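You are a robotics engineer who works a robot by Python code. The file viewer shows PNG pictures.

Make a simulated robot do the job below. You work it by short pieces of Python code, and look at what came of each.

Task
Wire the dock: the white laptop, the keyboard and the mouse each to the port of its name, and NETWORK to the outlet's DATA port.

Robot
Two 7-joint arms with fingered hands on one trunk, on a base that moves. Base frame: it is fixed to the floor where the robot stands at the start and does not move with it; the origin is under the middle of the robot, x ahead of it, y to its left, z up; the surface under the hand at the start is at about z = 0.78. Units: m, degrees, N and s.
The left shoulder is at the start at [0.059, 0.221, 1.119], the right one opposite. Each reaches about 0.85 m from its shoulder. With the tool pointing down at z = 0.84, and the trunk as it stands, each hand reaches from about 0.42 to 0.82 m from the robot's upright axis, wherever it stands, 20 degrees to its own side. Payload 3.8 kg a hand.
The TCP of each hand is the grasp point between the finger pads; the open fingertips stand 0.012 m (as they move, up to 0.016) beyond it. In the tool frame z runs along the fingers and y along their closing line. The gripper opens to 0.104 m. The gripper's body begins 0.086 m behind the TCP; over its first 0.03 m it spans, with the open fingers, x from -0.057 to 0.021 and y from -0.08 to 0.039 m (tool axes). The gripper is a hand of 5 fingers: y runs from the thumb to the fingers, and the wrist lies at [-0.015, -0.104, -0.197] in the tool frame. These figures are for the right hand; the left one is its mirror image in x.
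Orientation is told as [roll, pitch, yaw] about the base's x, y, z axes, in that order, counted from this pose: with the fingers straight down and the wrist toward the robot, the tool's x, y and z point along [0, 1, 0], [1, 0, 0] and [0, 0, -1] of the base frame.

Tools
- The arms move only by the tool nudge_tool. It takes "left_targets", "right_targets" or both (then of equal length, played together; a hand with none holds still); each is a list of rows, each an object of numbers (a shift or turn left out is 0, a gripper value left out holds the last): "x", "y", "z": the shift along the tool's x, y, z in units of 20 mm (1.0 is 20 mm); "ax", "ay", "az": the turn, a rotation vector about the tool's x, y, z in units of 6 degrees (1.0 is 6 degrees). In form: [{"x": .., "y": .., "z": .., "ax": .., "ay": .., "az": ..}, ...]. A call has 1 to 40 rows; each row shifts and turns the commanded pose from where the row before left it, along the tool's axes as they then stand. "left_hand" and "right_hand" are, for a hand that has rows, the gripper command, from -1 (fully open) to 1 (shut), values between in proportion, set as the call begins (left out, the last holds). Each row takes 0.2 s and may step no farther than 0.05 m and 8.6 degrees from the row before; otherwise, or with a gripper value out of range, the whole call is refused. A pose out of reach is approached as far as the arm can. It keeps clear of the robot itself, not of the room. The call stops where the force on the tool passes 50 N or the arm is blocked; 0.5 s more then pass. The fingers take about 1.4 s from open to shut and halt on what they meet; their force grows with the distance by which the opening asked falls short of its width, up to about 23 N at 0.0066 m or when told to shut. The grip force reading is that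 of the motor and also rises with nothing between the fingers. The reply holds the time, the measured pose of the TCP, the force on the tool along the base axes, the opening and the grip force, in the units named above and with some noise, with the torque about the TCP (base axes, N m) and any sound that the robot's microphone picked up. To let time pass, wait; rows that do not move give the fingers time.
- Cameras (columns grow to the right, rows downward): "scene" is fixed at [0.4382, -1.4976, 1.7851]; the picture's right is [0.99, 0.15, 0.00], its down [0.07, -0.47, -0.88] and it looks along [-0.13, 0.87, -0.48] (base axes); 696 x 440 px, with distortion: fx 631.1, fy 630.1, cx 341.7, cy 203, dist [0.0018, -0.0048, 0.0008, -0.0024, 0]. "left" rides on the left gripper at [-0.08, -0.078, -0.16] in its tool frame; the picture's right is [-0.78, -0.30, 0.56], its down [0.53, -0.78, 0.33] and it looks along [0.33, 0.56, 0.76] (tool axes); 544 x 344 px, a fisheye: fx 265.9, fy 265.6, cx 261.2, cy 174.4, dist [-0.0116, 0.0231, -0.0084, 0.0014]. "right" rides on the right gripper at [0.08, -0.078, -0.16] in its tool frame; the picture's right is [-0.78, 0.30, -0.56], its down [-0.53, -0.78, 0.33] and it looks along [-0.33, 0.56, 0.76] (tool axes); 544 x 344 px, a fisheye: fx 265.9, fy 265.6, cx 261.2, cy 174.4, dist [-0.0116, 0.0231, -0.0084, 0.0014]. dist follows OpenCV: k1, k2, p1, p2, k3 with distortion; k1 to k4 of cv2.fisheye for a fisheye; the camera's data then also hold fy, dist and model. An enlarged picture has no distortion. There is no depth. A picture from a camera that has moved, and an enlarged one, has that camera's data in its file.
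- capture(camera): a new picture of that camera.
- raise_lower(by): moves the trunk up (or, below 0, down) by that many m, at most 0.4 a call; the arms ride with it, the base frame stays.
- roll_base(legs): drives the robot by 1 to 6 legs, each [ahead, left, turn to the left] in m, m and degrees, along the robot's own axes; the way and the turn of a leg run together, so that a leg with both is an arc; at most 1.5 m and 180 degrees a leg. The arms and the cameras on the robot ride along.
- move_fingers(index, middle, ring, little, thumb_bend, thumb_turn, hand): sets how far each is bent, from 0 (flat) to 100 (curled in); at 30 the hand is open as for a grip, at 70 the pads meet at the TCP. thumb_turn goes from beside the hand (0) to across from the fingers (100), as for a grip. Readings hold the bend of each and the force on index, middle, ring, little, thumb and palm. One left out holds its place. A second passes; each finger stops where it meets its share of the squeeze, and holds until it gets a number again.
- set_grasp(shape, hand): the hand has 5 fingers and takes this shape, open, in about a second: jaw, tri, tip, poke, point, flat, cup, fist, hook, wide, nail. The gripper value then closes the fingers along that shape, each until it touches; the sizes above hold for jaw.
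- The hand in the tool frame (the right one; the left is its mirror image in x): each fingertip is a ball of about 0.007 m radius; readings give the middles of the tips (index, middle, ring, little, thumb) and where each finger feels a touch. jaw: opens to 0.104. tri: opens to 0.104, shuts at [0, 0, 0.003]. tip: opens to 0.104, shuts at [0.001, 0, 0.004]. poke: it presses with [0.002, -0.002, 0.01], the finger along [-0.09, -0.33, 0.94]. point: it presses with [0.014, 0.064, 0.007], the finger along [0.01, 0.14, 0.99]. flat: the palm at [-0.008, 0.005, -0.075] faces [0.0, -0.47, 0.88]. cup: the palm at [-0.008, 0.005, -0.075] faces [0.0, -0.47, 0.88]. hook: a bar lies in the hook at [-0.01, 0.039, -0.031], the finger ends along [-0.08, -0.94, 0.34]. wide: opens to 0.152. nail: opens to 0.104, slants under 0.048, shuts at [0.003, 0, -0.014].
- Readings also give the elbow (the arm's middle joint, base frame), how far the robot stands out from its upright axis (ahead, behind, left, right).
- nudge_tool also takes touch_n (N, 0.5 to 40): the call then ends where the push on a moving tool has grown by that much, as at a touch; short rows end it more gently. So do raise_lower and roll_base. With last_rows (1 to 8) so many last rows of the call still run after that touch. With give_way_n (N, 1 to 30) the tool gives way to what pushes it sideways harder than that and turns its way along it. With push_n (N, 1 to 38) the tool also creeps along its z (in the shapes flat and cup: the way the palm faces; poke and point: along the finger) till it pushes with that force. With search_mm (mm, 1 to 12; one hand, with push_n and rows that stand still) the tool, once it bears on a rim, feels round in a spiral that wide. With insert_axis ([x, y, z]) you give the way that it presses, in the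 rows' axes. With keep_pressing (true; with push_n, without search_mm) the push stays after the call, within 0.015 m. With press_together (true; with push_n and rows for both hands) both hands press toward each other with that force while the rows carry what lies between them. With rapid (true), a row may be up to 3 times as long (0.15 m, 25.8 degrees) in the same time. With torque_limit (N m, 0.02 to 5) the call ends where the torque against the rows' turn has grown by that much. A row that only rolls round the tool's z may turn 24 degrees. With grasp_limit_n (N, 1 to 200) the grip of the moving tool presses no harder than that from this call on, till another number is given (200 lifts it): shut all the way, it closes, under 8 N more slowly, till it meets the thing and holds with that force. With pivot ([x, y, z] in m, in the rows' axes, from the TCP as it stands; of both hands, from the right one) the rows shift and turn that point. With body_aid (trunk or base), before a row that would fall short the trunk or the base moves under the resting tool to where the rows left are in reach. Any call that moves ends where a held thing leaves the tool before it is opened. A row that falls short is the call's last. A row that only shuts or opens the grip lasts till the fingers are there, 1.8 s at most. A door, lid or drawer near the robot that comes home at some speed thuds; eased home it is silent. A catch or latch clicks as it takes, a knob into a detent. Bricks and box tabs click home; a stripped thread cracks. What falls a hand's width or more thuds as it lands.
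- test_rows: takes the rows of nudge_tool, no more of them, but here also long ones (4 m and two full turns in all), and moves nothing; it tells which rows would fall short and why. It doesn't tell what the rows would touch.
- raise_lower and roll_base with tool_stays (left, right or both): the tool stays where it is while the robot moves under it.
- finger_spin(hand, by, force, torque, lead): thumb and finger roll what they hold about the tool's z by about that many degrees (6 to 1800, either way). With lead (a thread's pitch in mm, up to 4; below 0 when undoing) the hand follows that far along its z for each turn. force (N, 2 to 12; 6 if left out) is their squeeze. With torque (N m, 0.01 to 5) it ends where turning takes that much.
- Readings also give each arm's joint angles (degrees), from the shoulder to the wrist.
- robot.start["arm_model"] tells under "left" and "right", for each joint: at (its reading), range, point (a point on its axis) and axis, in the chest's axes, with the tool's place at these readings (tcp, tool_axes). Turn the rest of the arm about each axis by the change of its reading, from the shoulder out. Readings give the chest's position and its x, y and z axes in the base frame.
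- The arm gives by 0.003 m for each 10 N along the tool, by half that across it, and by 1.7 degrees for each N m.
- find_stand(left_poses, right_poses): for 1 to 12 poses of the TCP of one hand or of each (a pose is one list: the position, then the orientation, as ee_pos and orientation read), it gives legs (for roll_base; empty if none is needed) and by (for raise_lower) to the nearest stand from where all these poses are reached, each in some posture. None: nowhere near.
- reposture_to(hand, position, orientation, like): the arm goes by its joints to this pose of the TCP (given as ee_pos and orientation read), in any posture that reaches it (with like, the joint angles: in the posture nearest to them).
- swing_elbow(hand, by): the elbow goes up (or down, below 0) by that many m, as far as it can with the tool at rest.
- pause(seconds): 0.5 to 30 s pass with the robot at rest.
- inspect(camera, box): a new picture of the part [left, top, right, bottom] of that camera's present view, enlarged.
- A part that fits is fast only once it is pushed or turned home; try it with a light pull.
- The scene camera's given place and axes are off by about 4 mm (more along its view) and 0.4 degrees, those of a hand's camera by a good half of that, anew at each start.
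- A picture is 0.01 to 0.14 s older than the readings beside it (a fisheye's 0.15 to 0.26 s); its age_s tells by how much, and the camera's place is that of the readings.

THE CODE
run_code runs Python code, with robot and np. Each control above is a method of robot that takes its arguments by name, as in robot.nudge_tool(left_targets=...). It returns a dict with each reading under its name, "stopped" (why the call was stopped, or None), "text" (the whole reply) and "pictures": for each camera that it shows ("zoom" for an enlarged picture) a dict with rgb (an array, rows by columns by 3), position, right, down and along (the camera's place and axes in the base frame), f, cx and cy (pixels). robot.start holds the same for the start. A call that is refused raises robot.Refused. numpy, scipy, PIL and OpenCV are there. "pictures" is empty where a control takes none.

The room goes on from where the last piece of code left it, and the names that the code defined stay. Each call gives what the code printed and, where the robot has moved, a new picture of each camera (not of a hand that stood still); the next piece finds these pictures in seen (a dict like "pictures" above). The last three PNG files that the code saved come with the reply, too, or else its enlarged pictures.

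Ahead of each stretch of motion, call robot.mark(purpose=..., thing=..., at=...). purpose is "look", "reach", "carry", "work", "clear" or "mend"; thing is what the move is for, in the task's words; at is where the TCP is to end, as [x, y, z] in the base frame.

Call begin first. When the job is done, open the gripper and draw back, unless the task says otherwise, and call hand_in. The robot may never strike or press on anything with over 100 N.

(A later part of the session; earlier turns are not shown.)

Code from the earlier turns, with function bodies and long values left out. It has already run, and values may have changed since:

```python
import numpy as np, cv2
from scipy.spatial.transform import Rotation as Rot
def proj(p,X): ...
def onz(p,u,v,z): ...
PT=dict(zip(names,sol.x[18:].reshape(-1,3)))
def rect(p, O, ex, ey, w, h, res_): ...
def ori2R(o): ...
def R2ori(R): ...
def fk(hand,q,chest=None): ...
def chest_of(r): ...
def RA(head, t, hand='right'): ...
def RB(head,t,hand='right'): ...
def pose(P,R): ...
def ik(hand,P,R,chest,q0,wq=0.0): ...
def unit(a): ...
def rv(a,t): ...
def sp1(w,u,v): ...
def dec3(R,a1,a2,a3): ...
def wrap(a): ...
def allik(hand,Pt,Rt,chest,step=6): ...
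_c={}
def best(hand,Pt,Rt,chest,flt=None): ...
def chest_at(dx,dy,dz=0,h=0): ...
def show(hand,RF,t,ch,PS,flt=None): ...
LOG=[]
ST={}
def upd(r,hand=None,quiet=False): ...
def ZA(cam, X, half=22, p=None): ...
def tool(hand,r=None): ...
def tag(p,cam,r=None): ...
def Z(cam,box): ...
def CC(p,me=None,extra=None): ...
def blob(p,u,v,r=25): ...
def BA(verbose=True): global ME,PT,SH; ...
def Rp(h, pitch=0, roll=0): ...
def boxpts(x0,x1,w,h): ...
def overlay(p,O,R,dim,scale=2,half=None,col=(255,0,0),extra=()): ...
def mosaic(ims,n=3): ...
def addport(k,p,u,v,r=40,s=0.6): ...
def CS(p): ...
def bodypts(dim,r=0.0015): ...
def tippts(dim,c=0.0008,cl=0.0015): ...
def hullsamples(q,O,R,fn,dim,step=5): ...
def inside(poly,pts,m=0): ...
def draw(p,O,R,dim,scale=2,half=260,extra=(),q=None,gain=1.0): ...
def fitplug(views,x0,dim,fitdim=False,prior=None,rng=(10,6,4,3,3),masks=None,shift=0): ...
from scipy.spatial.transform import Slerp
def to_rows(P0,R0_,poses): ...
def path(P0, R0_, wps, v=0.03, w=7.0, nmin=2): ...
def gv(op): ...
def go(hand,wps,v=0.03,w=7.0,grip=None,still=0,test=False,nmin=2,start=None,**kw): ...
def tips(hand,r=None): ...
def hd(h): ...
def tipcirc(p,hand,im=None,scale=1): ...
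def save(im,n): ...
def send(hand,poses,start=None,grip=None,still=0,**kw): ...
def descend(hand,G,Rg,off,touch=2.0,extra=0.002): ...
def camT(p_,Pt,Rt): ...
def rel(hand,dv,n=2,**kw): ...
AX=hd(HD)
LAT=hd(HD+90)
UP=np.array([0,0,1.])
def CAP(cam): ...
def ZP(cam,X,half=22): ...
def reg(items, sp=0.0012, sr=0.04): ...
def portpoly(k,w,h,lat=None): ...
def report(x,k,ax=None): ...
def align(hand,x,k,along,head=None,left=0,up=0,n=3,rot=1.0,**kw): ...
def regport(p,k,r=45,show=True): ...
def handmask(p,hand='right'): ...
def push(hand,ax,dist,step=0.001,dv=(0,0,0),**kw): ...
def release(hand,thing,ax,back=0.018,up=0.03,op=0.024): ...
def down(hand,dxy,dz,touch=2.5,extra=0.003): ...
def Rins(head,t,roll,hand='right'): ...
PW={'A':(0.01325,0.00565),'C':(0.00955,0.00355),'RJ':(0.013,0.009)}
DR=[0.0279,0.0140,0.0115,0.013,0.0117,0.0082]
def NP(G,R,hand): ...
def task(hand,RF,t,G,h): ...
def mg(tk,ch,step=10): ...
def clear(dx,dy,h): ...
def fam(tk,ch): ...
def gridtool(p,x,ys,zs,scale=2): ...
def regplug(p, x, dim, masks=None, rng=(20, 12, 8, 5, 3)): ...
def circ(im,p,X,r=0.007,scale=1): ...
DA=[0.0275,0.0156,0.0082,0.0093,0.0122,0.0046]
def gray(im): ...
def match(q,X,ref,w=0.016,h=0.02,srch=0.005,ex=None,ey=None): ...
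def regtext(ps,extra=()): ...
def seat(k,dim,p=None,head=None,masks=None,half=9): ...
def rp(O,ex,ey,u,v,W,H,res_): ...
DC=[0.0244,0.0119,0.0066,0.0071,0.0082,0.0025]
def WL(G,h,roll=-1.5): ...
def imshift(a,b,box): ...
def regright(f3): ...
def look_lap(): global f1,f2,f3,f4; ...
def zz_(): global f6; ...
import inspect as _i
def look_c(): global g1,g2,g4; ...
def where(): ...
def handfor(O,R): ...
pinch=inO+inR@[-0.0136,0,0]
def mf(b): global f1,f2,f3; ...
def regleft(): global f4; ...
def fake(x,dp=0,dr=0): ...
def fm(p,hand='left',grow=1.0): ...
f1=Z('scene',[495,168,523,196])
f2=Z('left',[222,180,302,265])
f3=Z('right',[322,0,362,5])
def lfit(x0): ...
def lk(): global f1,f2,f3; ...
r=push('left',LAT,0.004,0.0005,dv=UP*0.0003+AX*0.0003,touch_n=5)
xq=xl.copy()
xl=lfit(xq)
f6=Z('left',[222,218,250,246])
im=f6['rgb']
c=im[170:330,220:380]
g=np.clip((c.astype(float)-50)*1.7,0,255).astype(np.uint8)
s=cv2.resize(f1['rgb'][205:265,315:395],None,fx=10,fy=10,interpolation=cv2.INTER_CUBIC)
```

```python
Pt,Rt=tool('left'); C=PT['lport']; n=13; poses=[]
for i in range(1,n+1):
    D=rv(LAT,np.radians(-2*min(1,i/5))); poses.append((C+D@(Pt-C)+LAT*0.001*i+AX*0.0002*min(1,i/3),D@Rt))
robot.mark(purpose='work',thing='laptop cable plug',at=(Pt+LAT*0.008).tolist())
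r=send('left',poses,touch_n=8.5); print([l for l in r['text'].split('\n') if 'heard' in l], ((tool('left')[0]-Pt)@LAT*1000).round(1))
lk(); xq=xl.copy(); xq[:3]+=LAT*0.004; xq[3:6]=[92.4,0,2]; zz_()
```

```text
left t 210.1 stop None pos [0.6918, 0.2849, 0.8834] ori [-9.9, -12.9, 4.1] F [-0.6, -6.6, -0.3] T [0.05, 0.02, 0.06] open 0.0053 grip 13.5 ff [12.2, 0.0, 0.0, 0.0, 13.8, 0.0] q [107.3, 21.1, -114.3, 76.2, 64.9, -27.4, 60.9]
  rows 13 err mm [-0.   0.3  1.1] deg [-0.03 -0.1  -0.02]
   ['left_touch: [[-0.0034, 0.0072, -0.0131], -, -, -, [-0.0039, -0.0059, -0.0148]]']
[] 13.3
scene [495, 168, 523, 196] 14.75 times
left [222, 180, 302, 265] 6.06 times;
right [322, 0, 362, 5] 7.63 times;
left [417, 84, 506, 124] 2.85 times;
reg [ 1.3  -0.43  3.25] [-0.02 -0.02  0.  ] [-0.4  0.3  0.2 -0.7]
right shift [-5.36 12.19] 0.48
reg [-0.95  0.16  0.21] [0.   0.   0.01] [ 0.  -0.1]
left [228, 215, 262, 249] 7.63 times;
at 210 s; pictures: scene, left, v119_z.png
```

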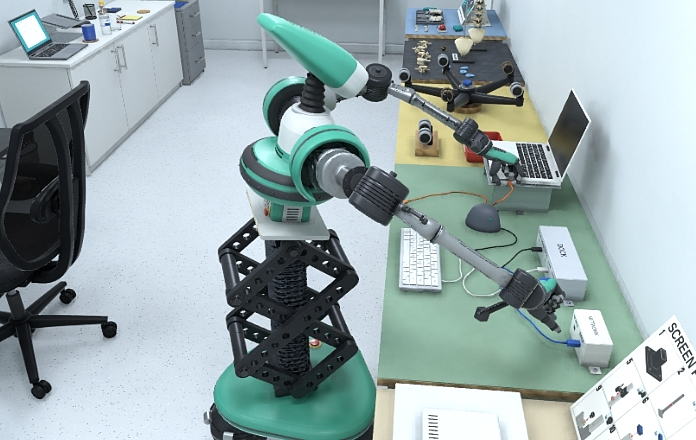

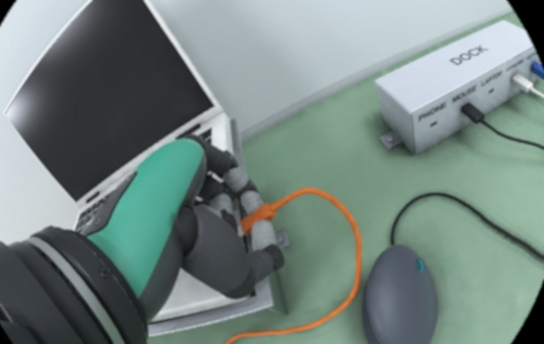

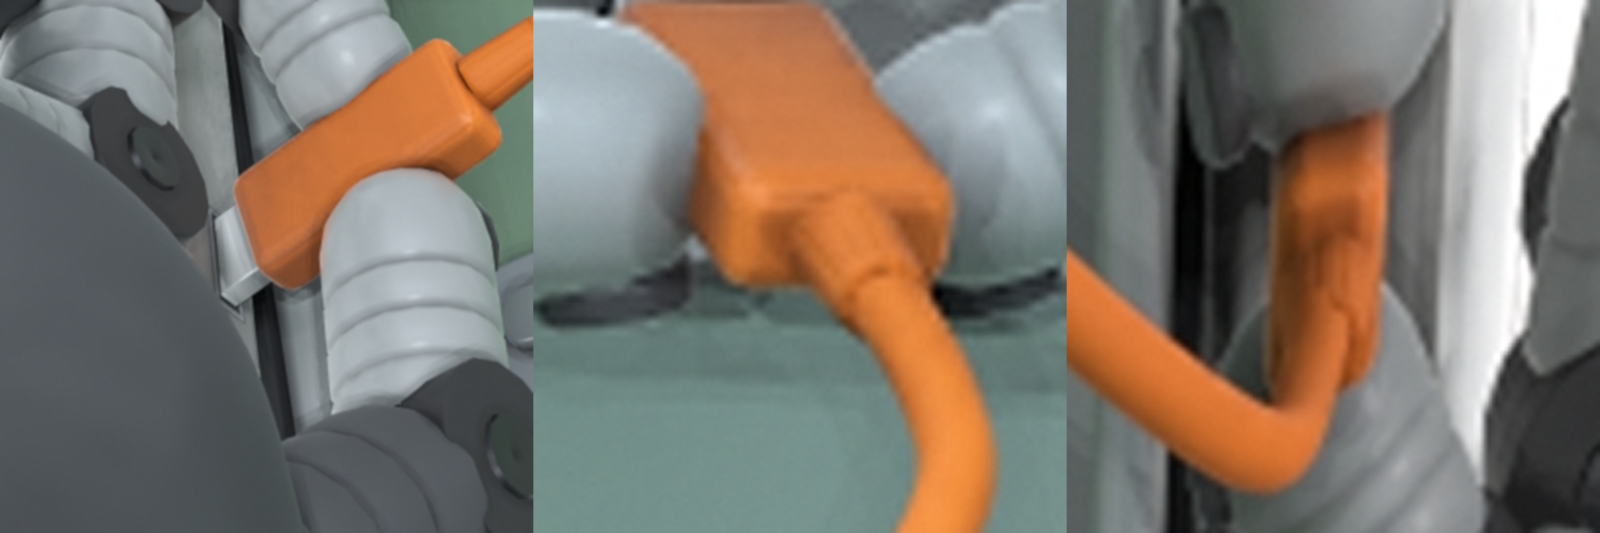

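```python
s1=Z('scene',[470,85,600,215]); s2=Z('scene',[480,160,570,200]); r1=CAP('right'); l1=Z('left',[20,0,330,340])
save(s1['rgb'],'a.png'); save(s2['rgb'],'b.png'); save(mosaic([Z('right',[290,0,400,90])['rgb'],l1['rgb']]),'c.png')
```

```text
scene [470, 85, 600, 215] 3.38 times;
scene [480, 160, 570, 200] 7.70 times;
left [20, 0, 330, 340] 0.90 times;
right [290, 0, 400, 90] 3.53 times;
at 210 s; pictures: v120_a.png, v121_b.png, v122_c.png
```

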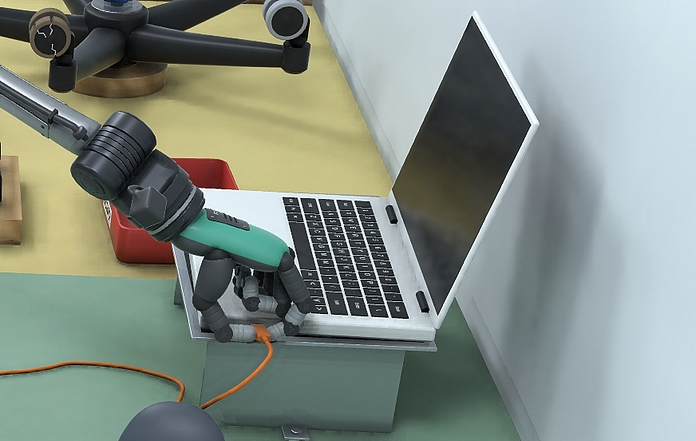

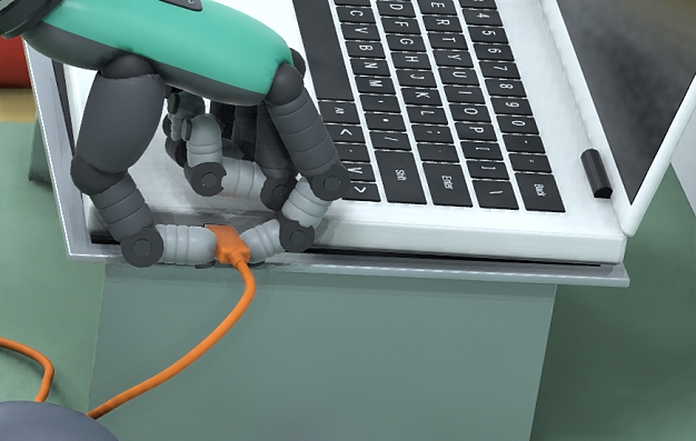

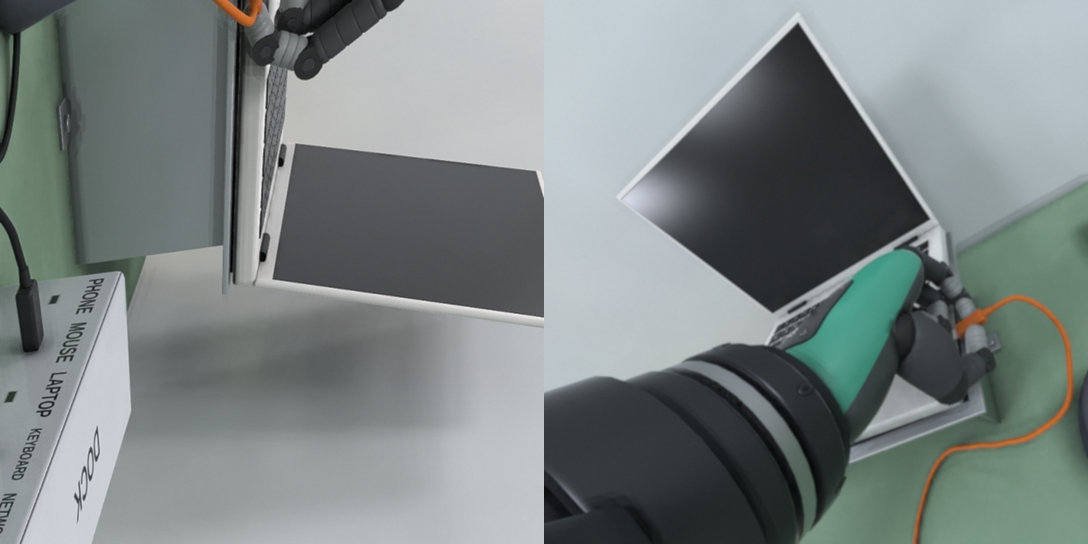

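```python
s3=Z('scene',[512,165,568,190]); s4=Z('scene',[482,165,530,192]); s5=Z('scene',[505,135,560,185])
save(cv2.resize(s3['rgb'],None,fx=2,fy=2,interpolation=cv2.INTER_CUBIC),'a.png'); save(cv2.resize(s4['rgb'],None,fx=2,fy=2,interpolation=cv2.INTER_CUBIC),'b.png'); save(cv2.resize(s5['rgb'],None,fx=2,fy=2,interpolation=cv2.INTER_CUBIC),'c.png')
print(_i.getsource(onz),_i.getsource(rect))
```

```text
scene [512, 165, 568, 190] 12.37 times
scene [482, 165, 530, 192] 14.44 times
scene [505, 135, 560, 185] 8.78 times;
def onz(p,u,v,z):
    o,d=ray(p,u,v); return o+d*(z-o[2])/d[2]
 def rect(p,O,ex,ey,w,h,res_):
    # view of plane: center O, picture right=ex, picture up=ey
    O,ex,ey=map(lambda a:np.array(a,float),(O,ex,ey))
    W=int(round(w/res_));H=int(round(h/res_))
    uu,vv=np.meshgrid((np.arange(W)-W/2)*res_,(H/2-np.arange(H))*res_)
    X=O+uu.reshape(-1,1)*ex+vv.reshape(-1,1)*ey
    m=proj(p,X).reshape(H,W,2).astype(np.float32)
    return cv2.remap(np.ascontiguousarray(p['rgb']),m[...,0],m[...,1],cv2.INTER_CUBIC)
at 210 s; pictures: v123_a.png, v124_b.png, v125_c.png
```

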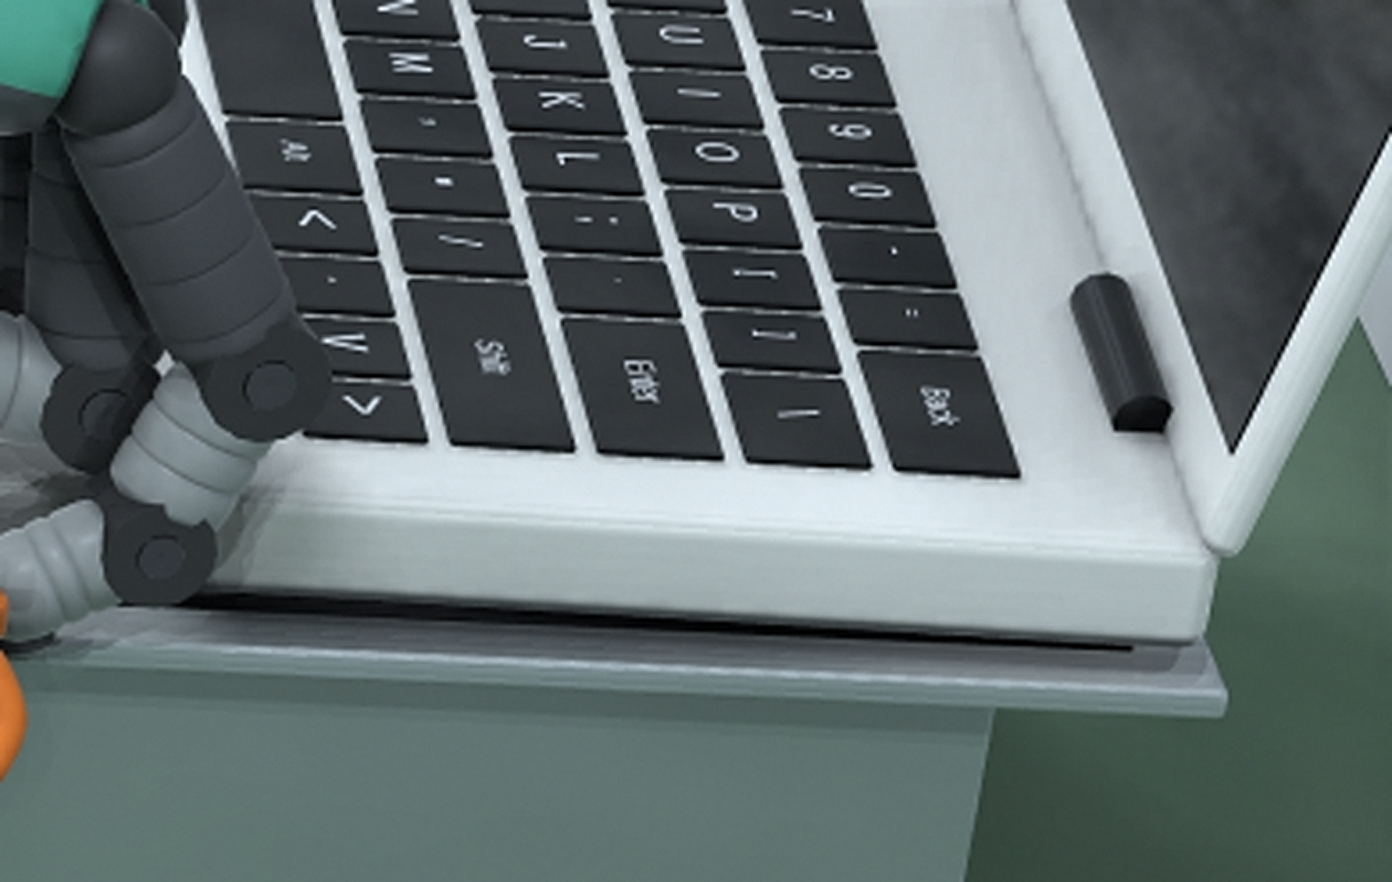

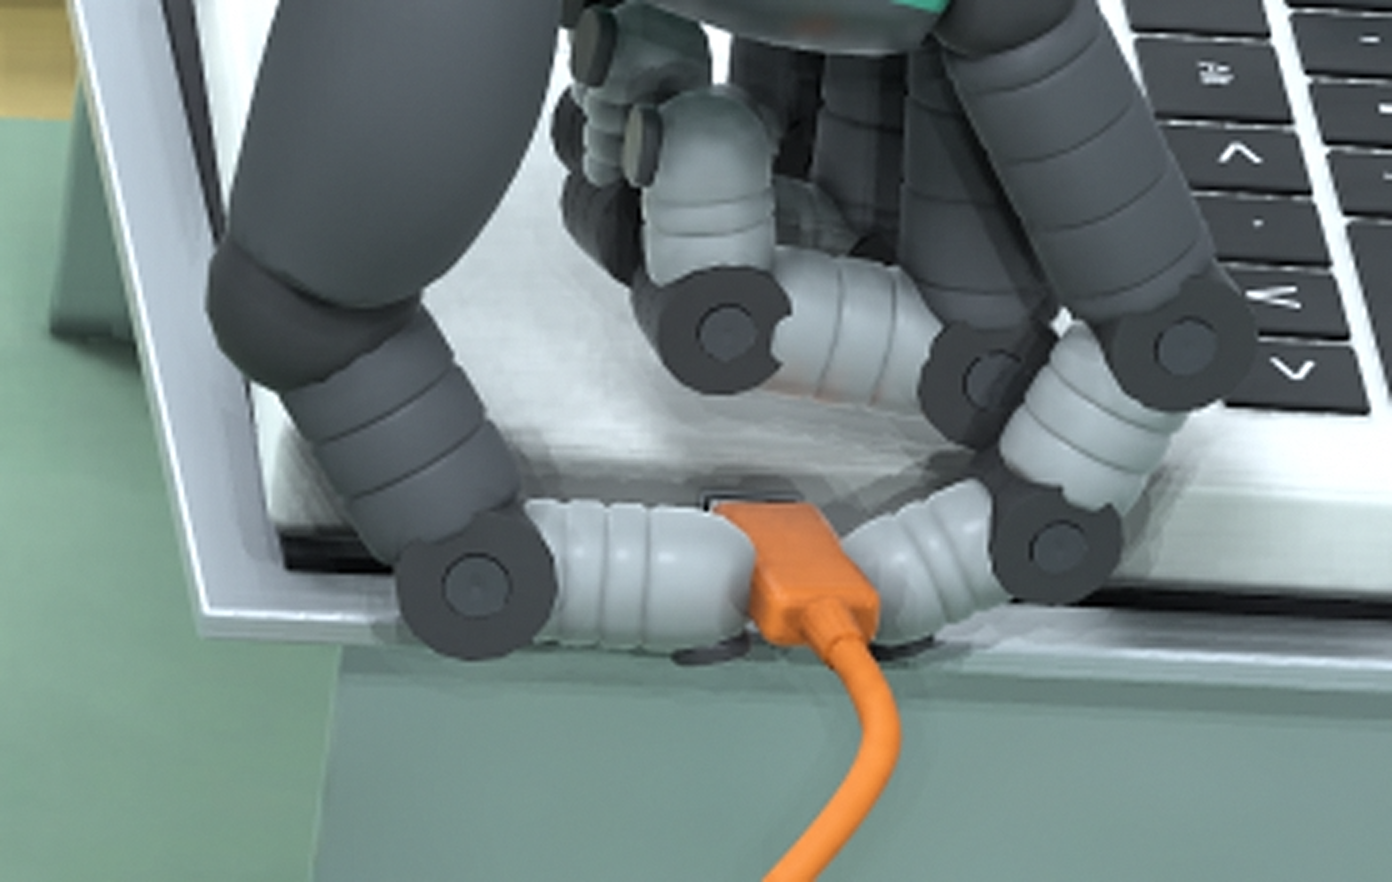

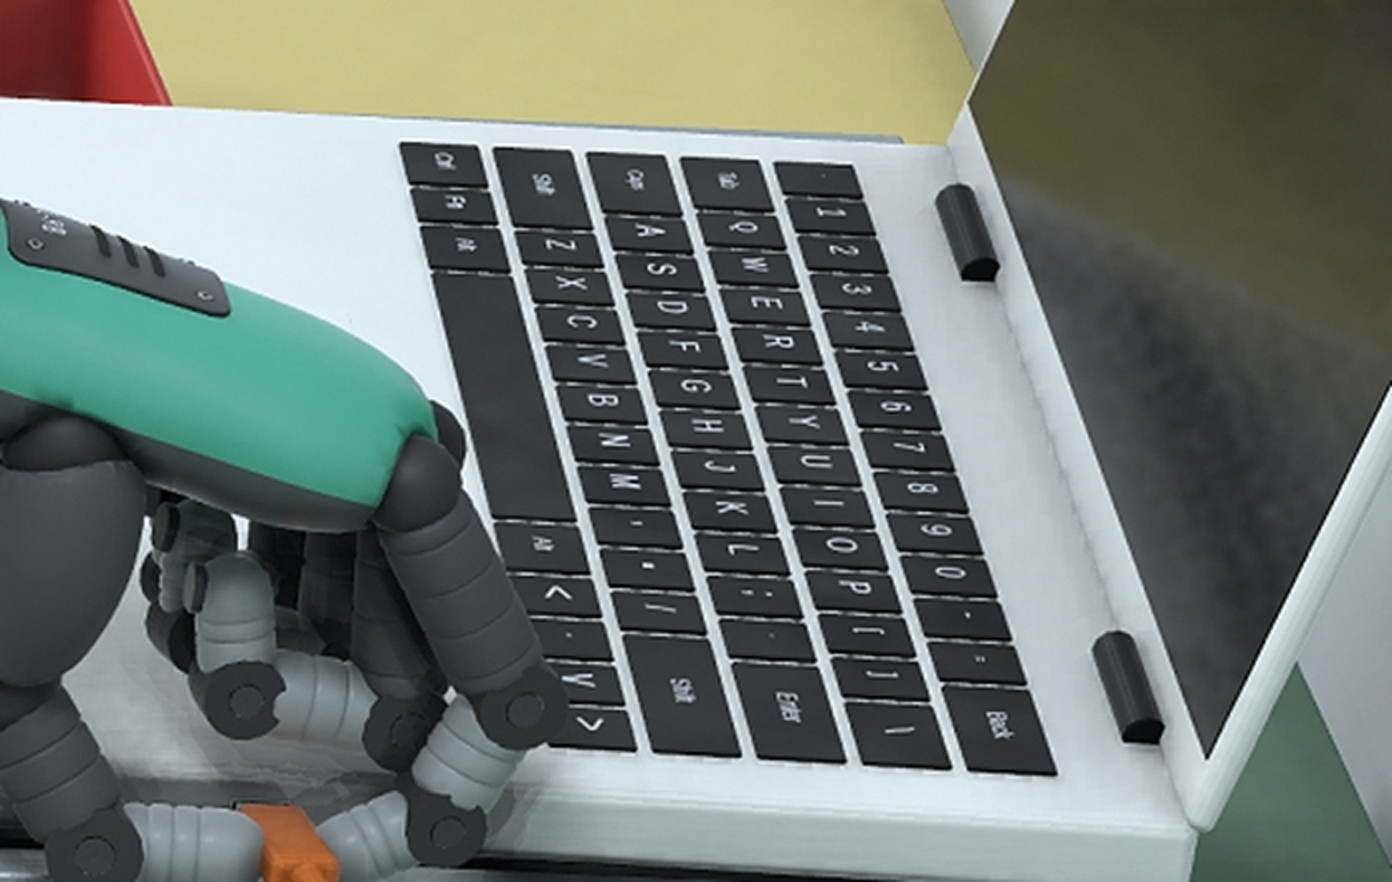

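```python
def P_(p,u,v,z): return onz(CS(p),(u+0.5)/2-0.5,(v+0.5)/2-0.5,z)
zt=0.9031; zk=0.9041
A=P_(s5,400,143,zk); B=P_(s5,853,165,zk); Cc=P_(s5,1057,772,zk); Dd=P_(s5,636,749,zk)
print('keys',A,B,Cc,Dd); hh=lambda v:np.degrees(np.arctan2(v[1],v[0]))
print(hh(B-Cc),hh(B-A),hh(Cc-Dd))
for nm,p,u,v,z in [('key>',s3,428,441,zk),('shift',s3,450,445,zk),('enterR',s3,723,458,zk),('back',s3,1020,475,zk),('edge1',s3,300,503,zt-0.0007),('edge2',s3,1195,553,zt-0.0007),('port tl',s4,707,498,0.8963+0.001775),('port tr',s4,795,501,0.8963+0.001775),('plate fr',s4,203,610,0.8878),('plate br',s3,1226,690,0.8878)]:
    print(nm,P_(p,u,v,z).round(4))
print(ST['chest position'],ST['chest axes']) if 'chest position' in ST else print([k for k in ST if 'chest' in k])
```

```text
keys [0.7326 0.5865 0.9041] [0.8198 0.5887 0.9041] [0.8223 0.3209 0.9041] [0.75   0.3192 0.9041]
90.538744188265 1.4035090360458424 1.3648094872765166
key> [0.7503 0.3191 0.9041]
shift [0.7529 0.3183 0.9041]
enterR [0.7862 0.3197 0.9041]
back [0.8223 0.3203 0.9041]
edge1 [0.7333 0.3025 0.9024]
edge2 [0.8415 0.3049 0.9024]
port tl [0.6801 0.3    0.8981]
port tr [0.6894 0.3007 0.8981]
plate fr [0.6275 0.2858 0.8878]
plate br [0.8464 0.2969 0.8878]
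[0.0836, 0.0367, 1.1292] [[0.9006, 0.4006, -0.1685], [-0.4063, 0.9138, 0.001], [0.1544, 0.0675, 0.9857]]
at 210 s; pictures: none, as the robot has not moved
```

```python
ch=chest_of(ST); PL,RL=tool('left')
def segd(a,b,c,d):
    t=np.linspace(0,1,12)[:,None]; X=a+(b-a)*t; u=d-c; s=np.clip((X-c)@u/max(u@u,1e-9),0,1)[:,None]; return np.linalg.norm(X-(c+s*u),axis=1).min()
def caps(hand,P,R,el,shape):
    m=np.array([1 if hand=='right' else -1,1,1]); T=lambda v:P+R@(np.array(v)*m)
    W=T([-0.015,-0.104,-0.197]); c=[('cam',T([0.08,-0.078,-0.16]),T([0.075,-0.09,-0.175]),0.02),('brk',T([0.075,-0.09,-0.175]),T([0.0,-0.06,-0.15]),0.012),
      ('wrist',T([-0.015,-0.05,-0.145]),W,0.042),('palm1',T([0.0,-0.04,-0.125]),T([0.003,0.022,-0.08]),0.022),('palm2',T([-0.035,-0.04,-0.125]),T([-0.04,0.018,-0.085]),0.022),('thumb',T([0.003,-0.04,-0.09]),T([0.003,-0.042,-0.04]),0.018),('fore',W,W+(el-W)*0.25,0.042),('fore2',W,el,0.028)]
    if shape=='nail': c+=[('idx',T([0.007,0.025,-0.075]),T([0.007,0.041,-0.034]),0.01),('idx2',T([0.007,0.041,-0.034]),T([0.005,0.024,-0.015]),0.01)]
    if shape=='poke': c+=[('idx',T([0.007,0.025,-0.075]),T([0.002,0,0.003]),0.012),('curl',T([-0.01,0.02,-0.032]),T([-0.045,0.012,-0.042]),0.011)]
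    if shape=='point': c+=[('idx',T([0.007,0.035,-0.075]),T([0.014,0.063,0.0]),0.01),('curl',T([-0.01,0.02,-0.032]),T([-0.045,0.012,-0.042]),0.011)]
    return c
CL=caps('left',PL,RL,np.array(ST['left_elbow']),'nail'); print([(n,a.round(3)) for n,a,b,r_ in CL[:3]], _c[('d','right')].max())
def clr(CR,CLx=None):
    return min((segd(a,b,c,d)-r1-r2,n1,n2) for n1,a,b,r1 in CR for n2,c,d,r2 in (CLx or CL))
fd=unit(np.array([-0.09,-0.33,0.94])); fp=np.array([0.002,-0.002,0.01])-0.007*fd
def Rpoke(psi,lean,side):
    # finger axis vertical, then leaned ahead (tip forward) and sideways
    a=hd(psi); z=-UP; yv=np.array([0,1,0])-fd*fd[1]; yv=unit(yv); Mt=np.stack([np.cross(yv,fd),yv,fd],1); Mw=np.stack([np.cross(a,z),a,z],1)
    return rv(a,np.radians(side))@rv(np.cross(UP,a),np.radians(-lean))@Mw@Mt.T
TP=np.array([0.775,0.3105,0.9031+0.007]); res=[]
for psi in range(40,100,10):
    for lean in (-20,-10,0,10,20):
        for side in (-20,-10,0,10,20):
            R=Rpoke(psi,lean,side); P=TP-R@fp; o=[x for x in allik('right',P,R,ch,12) if x[2][2]>0.95]
            if not o: continue
            b=max(o,key=lambda x:x[0]); CR=caps('right',P,R,b[2],'poke'); c=clr(CR)
            low=min(min(a[2],b_[2])-r_ for n,a,b_,r_ in CR if n!='idx')
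            res.append((psi,lean,side,round(b[0]),round(c[0]*1000),c[1],c[2],round(low,3),b[1].round(0).tolist(),b[2].round(2).tolist()))
for x in sorted(res,key=lambda x:-min(x[3],x[4]))[:25]: print(x)
```

```text
[('cam', array([0.581, 0.226, 1.033])), ('brk', array([0.566, 0.232, 1.044])), ('wrist', array([0.609, 0.319, 1.009]))] 0.6228102953157932
(80, 10, -10, 24, 25, 'thumb', 'idx', np.float64(0.91), [83.0, 8.0, -50.0, 26.0, 108.0, -49.0, -74.0], [0.48, -0.05, 1.06])
(80, 20, -10, 23, 27, 'idx', 'idx', np.float64(0.899), [80.0, 10.0, -49.0, 25.0, 122.0, -49.0, -88.0], [0.48, -0.06, 1.04])
(70, 20, 10, 30, 22, 'thumb', 'idx', np.float64(0.898), [76.0, 12.0, -49.0, 32.0, 122.0, -41.0, -65.0], [0.48, -0.08, 1.02])
(70, 20, 0, 40, 21, 'thumb', 'idx', np.float64(0.899), [92.0, 20.0, -101.0, 42.0, 3.0, 28.0, 89.0], [0.5, -0.1, 1.08])
(70, 10, 0, 35, 19, 'thumb', 'idx', np.float64(0.909), [79.0, 13.0, -51.0, 37.0, 102.0, -42.0, -52.0], [0.48, -0.07, 1.04])
(70, 20, -10, 46, 19, 'thumb', 'idx', np.float64(0.899), [88.0, 23.0, -89.0, 49.0, -18.0, 22.0, 92.0], [0.5, -0.12, 1.06])
(80, 0, -20, 38, 19, 'thumb', 'idx', np.float64(0.919), [94.0, 15.0, -90.0, 40.0, 122.0, -35.0, -60.0], [0.49, -0.07, 1.1])
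(70, 0, 0, 18, 19, 'thumb', 'idx', np.float64(0.919), [87.0, 4.0, -51.0, 20.0, 94.0, -50.0, -50.0], [0.47, -0.03, 1.08])
(80, -10, -20, 28, 17, 'thumb', 'idx', np.float64(0.927), [103.0, 6.0, -113.0, 30.0, -43.0, 39.0, 125.0], [0.48, -0.03, 1.13])
(80, 10, -20, 40, 17, 'palm1', 'palm1', np.float64(0.909), [96.0, 18.0, -102.0, 42.0, -21.0, 30.0, 93.0], [0.5, -0.09, 1.1])
(80, 20, -20, 37, 17, 'palm1', 'palm1', np.float64(0.9), [75.0, 15.0, -50.0, 39.0, 118.0, -42.0, -89.0], [0.48, -0.09, 1.02])
(70, 10, -10, 44, 16, 'thumb', 'idx', np.float64(0.91), [91.0, 21.0, -90.0, 47.0, -47.0, 25.0, 122.0], [0.5, -0.1, 1.08])
(60, 10, 20, 35, 15, 'thumb', 'idx', np.float64(0.907), [77.0, 14.0, -50.0, 37.0, 106.0, -39.0, -35.0], [0.48, -0.08, 1.03])
(70, -10, -10, 18, 15, 'thumb', 'idx', np.float64(0.928), [90.0, 0.0, -52.0, 20.0, 76.0, -53.0, -41.0], [0.47, -0.01, 1.09])
(60, 0, 10, 29, 14, 'thumb', 'idx', np.float64(0.918), [83.0, 9.0, -52.0, 31.0, 90.0, -46.0, -29.0], [0.48, -0.05, 1.06])
(60, 20, 20, 45, 14, 'thumb', 'idx2', np.float64(0.897), [90.0, 23.0, -101.0, 47.0, 16.0, 21.0, 97.0], [0.5, -0.12, 1.07])
(70, 0, -10, 38, 14, 'thumb', 'idx', np.float64(0.919), [94.0, 15.0, -90.0, 40.0, 117.0, -34.0, -42.0], [0.49, -0.07, 1.1])
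(60, -10, 0, 14, 13, 'thumb', 'idx', np.float64(0.928), [91.0, -1.0, -51.0, 16.0, 77.0, -52.0, -30.0], [0.46, -0.01, 1.1])
(60, 20, 10, 48, 13, 'thumb', 'idx', np.float64(0.898), [86.0, 25.0, -90.0, 52.0, -12.0, 15.0, 107.0], [0.49, -0.13, 1.06])
(70, 10, -20, 46, 13, 'palm1', 'palm1', np.float64(0.909), [92.0, 23.0, -92.0, 55.0, 117.0, -18.0, -49.0], [0.5, -0.12, 1.08])
(70, 10, 10, 13, 22, 'thumb', 'idx', np.float64(0.908), [85.0, 4.0, -48.0, 15.0, 112.0, -50.0, -61.0], [0.47, -0.03, 1.07])
(60, 10, 10, 43, 12, 'thumb', 'idx', np.float64(0.908), [85.0, 20.0, -77.0, 46.0, 121.0, -27.0, -35.0], [0.49, -0.11, 1.06])
(60, 20, 0, 49, 11, 'thumb', 'idx', np.float64(0.899), [87.0, 26.0, -91.0, 57.0, -21.0, 9.0, 108.0], [0.5, -0.13, 1.06])
(70, 20, -20, 48, 11, 'palm1', 'palm1', np.float64(0.9), [88.0, 25.0, -91.0, 55.0, -21.0, 15.0, 86.0], [0.5, -0.13, 1.07])
(50, -10, 10, 24, 10, 'thumb', 'idx', np.float64(0.927), [87.0, 4.0, -53.0, 26.0, 76.0, -51.0, -12.0], [0.47, -0.03, 1.08])
at 210 s; pictures: none, as the robot has not moved
```

```python
PT['lport0']=PT['lport'].copy(); PT['lport']=np.array([0.6848,0.3003,0.8963]); HL=90.6; LAT0=LAT.copy(); LAT2=hd(HL); AX2=hd(HL-90)
SH.pop(f3['shot'],None); SH[f3['shot']]=np.array([-0.0002,0,0.0002,0,0,0])
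mS=[[(260,200),(322,205),(326,280),(260,280)],[(392,215),(470,195),(470,290),(406,290)]]
mL=[[(205,320),(222,270),(275,240),(330,270),(352,320),(352,440),(205,440)],[(0,170),(70,180),(115,250),(115,290),(95,315),(100,400),(0,400)]]
mR=[[(262,0),(335,0),(330,25),(300,38),(268,40)],[(262,80),(282,72),(285,100),(310,98),(330,120),(320,180),(262,180)]]
def lfit(x0,views=None,masks=None,rng=(10,8,6,5,4,3,3)):
    views=views or [f1,f2,f3]; masks=masks or [mS,mL,mR]
    x=fitplug(views,x0[:6],DC,False,masks=masks,rng=rng,prior=[.002,.002,.002,3,3,3],shift=3); report(x,'lport',LAT2)
    pp=[portpoly('lport',0.00955,0.00355,np.cross(UP,LAT2))]
    save(mosaic([draw(p,x[:3],Rp(*x[3:6]),DC,4 if p['cam']=='scene' or p is f3 else 2,300,pp) for p in views]),'n.png'); return x
xl=lfit(np.r_[PT['lport']-LAT2*0.005+[0.0005,0,0.0003],97,-3,2])
```

```text
fit [0.6852 0.2959 0.8968] [101.7  -3.2   5. ] [24.4 11.9  6.6  7.1  8.2  2.5] med px 0.53 n 154 shift [[0.3, 0.5], [-0.6, 0.0], [-1.0, -0.1]]
tip rel port: along 2.6 left 1.0 up 0.1 | heading 11.1 pitch -3.2 roll 5.0
at 210 s; pictures: v126_n.png
```

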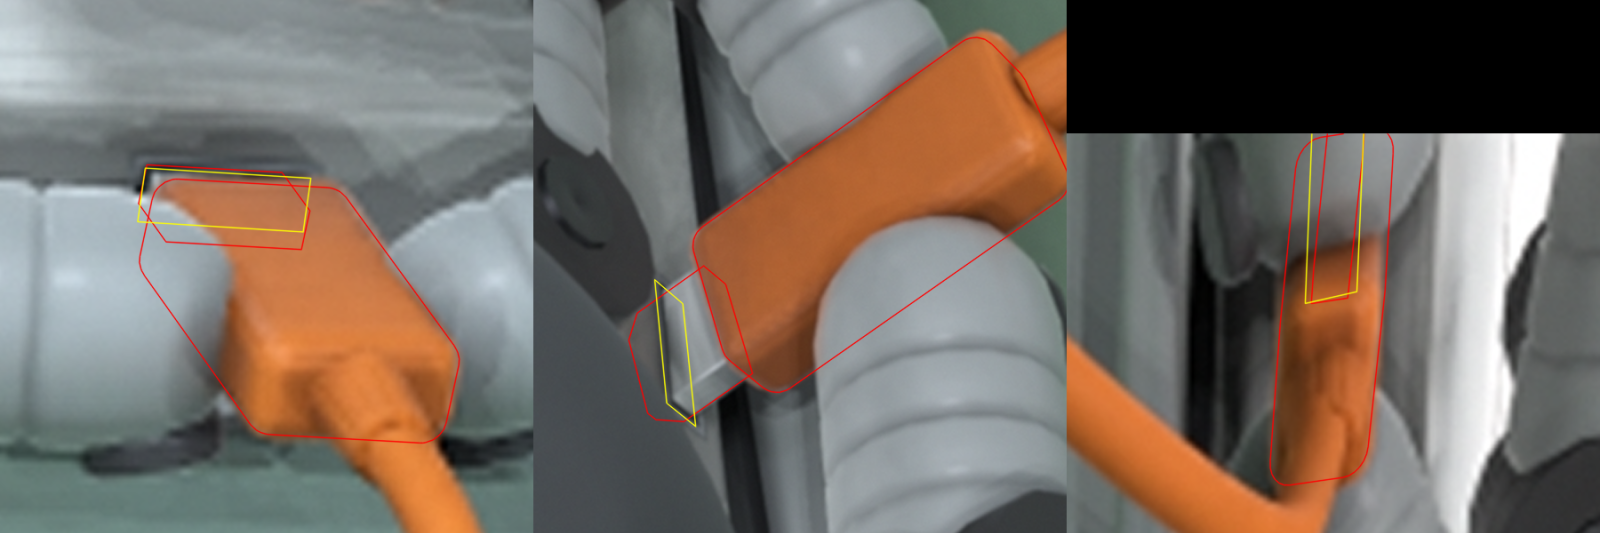

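```python
PR,RR=tool('right'); RP=Rpoke(72,3,-8); TP=np.array([0.783,0.3110,0.9031+0.007]); PH=TP+UP*0.014-RP@fp
print(np.round(R2ori(RP),1),PH,'turn',np.degrees(Rot.from_matrix(RP@RR.T).as_rotvec()).round(0))
for x in sorted([x for x in allik('right',TP-RP@fp,RP,ch,12) if x[2][2]>0.95],key=lambda x:-x[0])[:8]: print(round(x[0]),x[1].round(0),x[2].round(2),clr(caps('right',TP-RP@fp,RP,x[2],'poke')))
Rs_=Slerp([0,1],Rot.from_matrix([RR,RP])); S=lambda t:Rs_(t).as_matrix()
wR=[([0.735,-0.28,0.93],S(0.15)),([0.755,-0.02,0.96],S(0.6)),([0.785,0.22,0.95],S(0.97)),(PH,RP)]
poses=go('right',wR,v=0.04,w=7,test=True)
q=np.array(ST['right_joint angles'])
for P_,R_ in poses:
    o=allik('right',P_,R_,ch,6)
    if not o: print('no ik',P_); continue
    b=min(o,key=lambda x:np.linalg.norm(x[1]-q)-0.15*min(x[0],25)); q=b[1]; CR=caps('right',P_,R_,b[2],'poke')
    print(P_.round(3),round(b[0]),q.round(0),b[2].round(2),np.round(clr(CR)[0],3),'low',round(min(min(a[2],b_[2])-r_ for n,a,b_,r_ in CR),3))
```

```text
[ -3.2 -22.   75.3] [0.7849 0.3088 0.9273] turn [ 25.  34. -10.]
28 [ 84.   8. -52.  30.  91. -46. -52.] [ 0.48 -0.05  1.06] (np.float64(0.023329898964624986), 'thumb', 'idx')
28 [ 84.   8. -52.  30. -89.  46. 128.] [ 0.48 -0.05  1.06] (np.float64(0.023329898964624986), 'thumb', 'idx')
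28 [ 81.   6. -40.  30.  80. -49. -52.] [ 0.47 -0.04  1.05] (np.float64(0.023329898964624986), 'thumb', 'idx')
28 [  81.    6.  -40.   30. -100.   49.  128.] [ 0.47 -0.04  1.05] (np.float64(0.023329898964624986), 'thumb', 'idx')
28 [ 100.   10. -113.   30.  -20.   34.  115.] [ 0.49 -0.05  1.11] (np.float64(0.023329898964624986), 'thumb', 'idx')
28 [  96.   11. -100.   30.  -36.   36.  120.] [ 0.49 -0.06  1.1 ] (np.float64(0.023329898964624986), 'thumb', 'idx')
28 [ 93.  11. -88.  30. 130. -38. -57.] [ 0.49 -0.06  1.09] (np.float64(0.023329898964624986), 'thumb', 'idx')
28 [ 93.  11. -88.  30. -50.  38. 123.] [ 0.49 -0.06  1.09] (np.float64(0.023329898964624986), 'thumb', 'idx')
20 every row is in reach
right fingertips at the last pose, as now bent (base frame): [[0.79, 0.329, 0.931], [0.786, 0.287, 0.97], [0.8, 0.277, 0.978], [0.809, 0.271, 0.984], [0.781, 0.292, 0.917]]
[ 0.738 -0.336  0.887] 38 [ 11. 109. -40.  77.   6.  47.  29.] [ 0.34 -0.4   1.2 ] 0.517 low 0.872
[ 0.736 -0.311  0.912] 35 [ 13. 112. -39.  82.   4.  46.  35.] [ 0.34 -0.4   1.22] 0.49 low 0.896
[ 0.735 -0.281  0.93 ] 32 [ 12. 115. -36.  86.   4.  45.  41.] [ 0.34 -0.39  1.23] 0.46 low 0.914
[ 0.736 -0.248  0.937] 31 [  9. 116. -31.  88.   4.  43.  46.] [ 0.34 -0.38  1.24] 0.43 low 0.922
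[ 0.737 -0.213  0.944] 29 [  4. 118. -25.  91.   5.  40.  51.] [ 0.35 -0.37  1.25] 0.398 low 0.928
[ 0.74  -0.177  0.949] 27 [ -1. 120. -18.  92.   6.  38.  55.] [ 0.36 -0.36  1.25] 0.366 low 0.934
[ 0.743 -0.139  0.954] 25 [ -7. 122. -11.  93.   8.  36.  59.] [ 0.38 -0.35  1.26] 0.333 low 0.938
[ 0.747 -0.101  0.957] 23 [-14. 124.  -4.  93.   9.  33.  64.] [ 0.39 -0.34  1.26] 0.301 low 0.942
[ 0.751 -0.063  0.959] 21 [-20. 126.   3.  92.  11.  32.  67.] [ 0.41 -0.32  1.26] 0.271 low 0.944
[ 0.754 -0.026  0.96 ] 18 [-26. 129.   9.  90.  13.  30.  71.] [ 0.42 -0.3   1.26] 0.243 low 0.945
[0.759 0.011 0.96 ] 15 [-31. 132.  15.  88.  14.  29.  74.] [ 0.44 -0.28  1.26] 0.217 low 0.944
[0.764 0.048 0.959] 11 [-37. 136.  21.  84.  15.  28.  78.] [ 0.45 -0.26  1.25] 0.195 low 0.944
[0.77  0.085 0.958] 8 [-42. 139.  26.  80.  16.  28.  82.] [ 0.46 -0.23  1.24] 0.177 low 0.943
[0.776 0.121 0.956] 4 [-48. 143.  30.  75.  15.  28.  86.] [ 0.47 -0.21  1.23] 0.151 low 0.941
[0.781 0.158 0.954] 2 [-55. 145.  41.  69.   4.  27.  97.] [ 0.49 -0.19  1.21] 0.119 low 0.939
[0.784 0.194 0.952] 0 [-66. 146.  58.  62. -18.  29. 113.] [ 0.5  -0.18  1.17] 0.088 low 0.937
[0.785 0.23  0.949] 35 [  73.   19.  -33.   55. -106.   58.  137.] [ 0.48 -0.12  1.02] 0.061 low 0.934
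[0.785 0.266 0.941] 37 [  76.   14.  -35.   47. -107.   55.  135.] [ 0.48 -0.09  1.03] 0.041 low 0.926
[0.785 0.296 0.931] 31 [  79.    8.  -35.   37. -106.   53.  132.] [ 0.48 -0.06  1.04] 0.036 low 0.916
[0.785 0.309 0.927] 28 [  81.    5.  -35.   32. -106.   51.  129.] [ 0.47 -0.04  1.05] 0.027 low 0.912
at 210 s; pictures: scene
```

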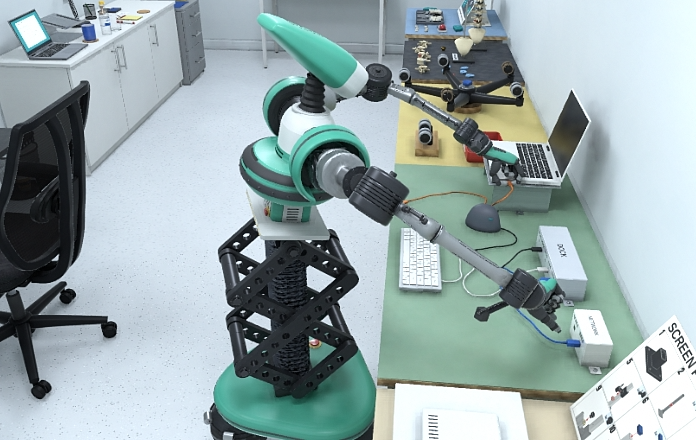

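```python
robot.mark(purpose='reach',thing='white laptop',at=PH.tolist())
r=upd(robot.set_grasp(shape='poke',hand='right'),'right'); print(ST['right_fingertips'])
PR,RR=tool('right'); rowsR,posesR=path(PR,RR,wR,0.04,7); rowsR+=[{}]*2
PL,RL=tool('left'); C=PL+RL@pinch; posesL=[]
for i in range(1,5):
    D=rv(UP,np.radians(-1.6*i/4)); posesL.append((C+D@(PL-C)+(-AX2*0.0036-LAT2*0.003)*i/4,D@RL))
rowsL=to_rows(PL,RL,posesL); rowsL+=[{}]*(len(rowsR)-4)
r=upd(robot.nudge_tool(left_targets=rowsL,right_targets=rowsR))
print((tool('right')[0]-PH)*1000,(tool('left')[0]-PL)*1000,ST['right_elbow'],ST['chest position'],ST.get('left_mean force'),ST['right_fingertips'])
s1=Z('scene',[480,145,570,205]); f1=Z('scene',[495,165,523,193]); f2=Z('left',[222,180,302,265])
save(s1['rgb'],'a.png'); save(mosaic([f1['rgb'],f2['rgb']]),'m.png')
```

```text
right t 211.7 stop None pos [0.7393, -0.3466, 0.8757] ori [-39.7, -0.1, 92.6] F [-0.2, -0.2, 0.8] T [-0.01, 0.0, 0.0] open 0.0 grip 0.0 ff [0.0, 0.1, 0.0, 0.0, 0.1, 0.1] q [9.7, 107.8, -40.0, 75.2, 6.7, 48.1, 25.8]
[[0.0016, 0.0045, 0.004], [-0.0093, -0.0031, -0.0458], [-0.0252, -0.0066, -0.0491], [-0.0376, -0.0093, -0.0565], [0.0111, 0.0001, -0.0371]]
left t 217.4 stop None pos [0.6876, 0.2841, 0.882] ori [-9.7, -12.7, 3.0] F [-0.2, -3.5, -0.9] T [0.02, 0.01, 0.04] open 0.0058 grip 13.2 ff [13.1, 0.0, 0.0, 0.0, 13.4, 0.0] q [107.5, 21.6, -114.3, 77.0, 65.8, -27.1, 59.3]
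right t 217.4 stop None pos [0.7841, 0.3088, 0.9271] ori [-2.9, -22.1, 75.0] F [-0.3, -0.7, 0.3] T [-0.02, 0.02, 0.03] open 0.0 grip 0.0 ff [0.0, 0.0, 0.1, 0.0, 0.0, 0.0] q [84.8, 8.9, -52.1, 31.9, -89.4, 46.8, 130.5]
[-0.8437 -0.0104 -0.1858] [-4.1 -0.9 -1.3] [0.4815, -0.053, 1.0623] [0.0838, 0.0374, 1.129] [-0.22, -3.4, -0.48] [[0.0025, -0.0003, 0.0031], [-0.0084, -0.0027, -0.0468], [-0.025, -0.0063, -0.0553], [-0.0371, -0.0096, -0.0616], [0.0056, -0.0037, -0.0421]]
scene [480, 145, 570, 205] 7.31 times;
scene [495, 165, 523, 193] 14.75 times
left [222, 180, 302, 265] 6.06 times;
at 217 s; pictures: scene, right, left, v127_a.png, v128_m.png
```

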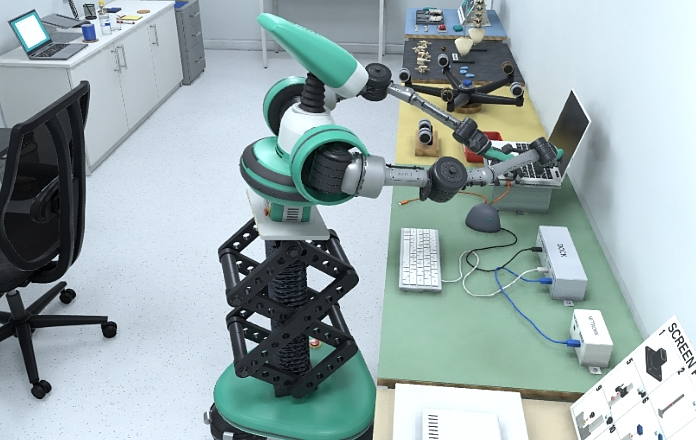

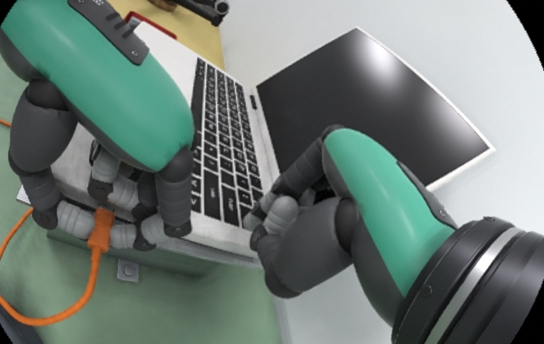

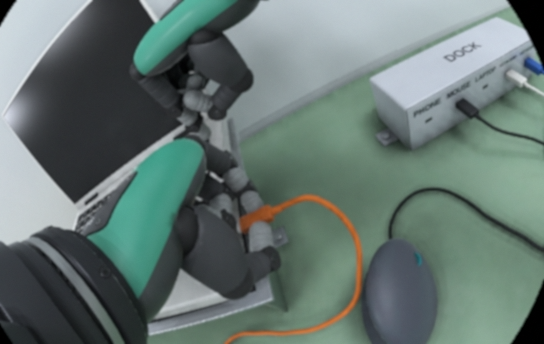

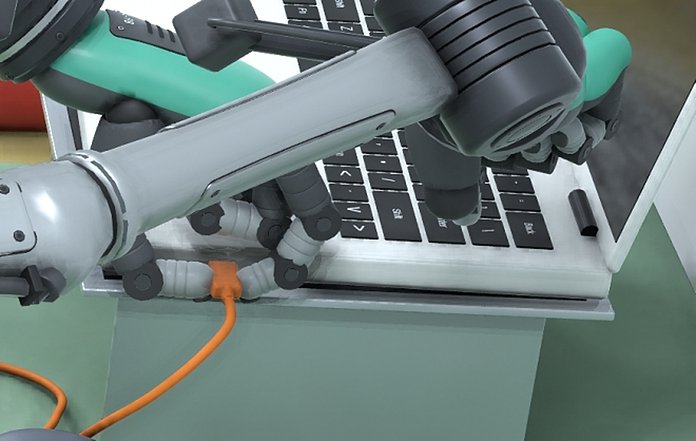

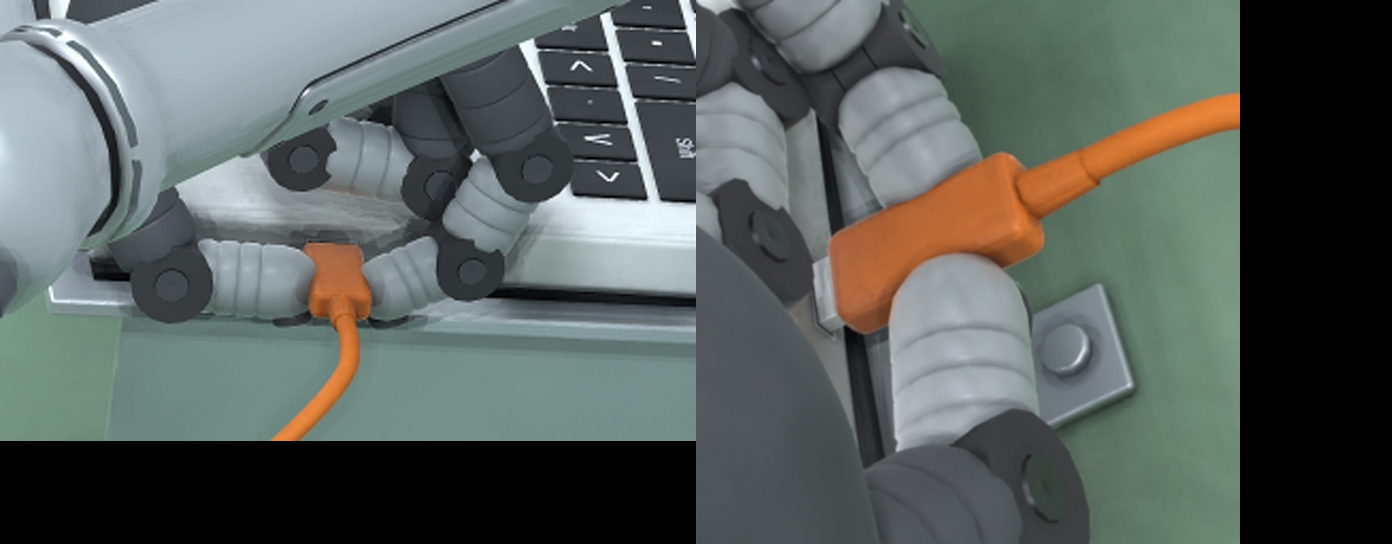

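```python
PR,RR=tool('right'); Xf=PR+RR@np.array(ST['right_fingertips'][0]); print('tip',Xf)
h1=Z('right',[205,185,305,285]); h2=Z('scene',[522,162,556,188]); h3=Z('left',[165,85,245,165]); f3=Z('right',[60,185,150,275])
keys=np.array([[0.7326,0.3186,zk],[0.8223,0.3205,zk],[0.8220,0.36,zk]]); ed=np.array([[0.7333,0.3015,zt-0.001],[0.8415,0.3035,zt-0.001]])
ims=[]
for p in (h1,h2,h3):
    q=CC(p); im=p['rgb'].copy()
    for L in (keys,ed,np.array([Xf,[Xf[0],Xf[1],zt]])): cv2.polylines(im,[proj(q,L).astype(np.int32)],False,(255,0,0),1)
    u,v=proj(q,Xf)[0]; cv2.circle(im,(int(u),int(v)),int(0.007*q['f']/((Xf-q['position'])@q['along'])),(0,255,255),1); ims.append(im)
save(mosaic(ims),'m.png'); save(f3['rgb'],'n.png')
```

```text
tip [0.7821 0.3103 0.924 ]
right [205, 185, 305, 285] 4.99 times;
scene [522, 162, 556, 188] 14.75 times
left [165, 85, 245, 165] 6.12 times;
right [60, 185, 150, 275] 3.63 times;
at 217 s; pictures: v129_m.png, v130_n.png
```

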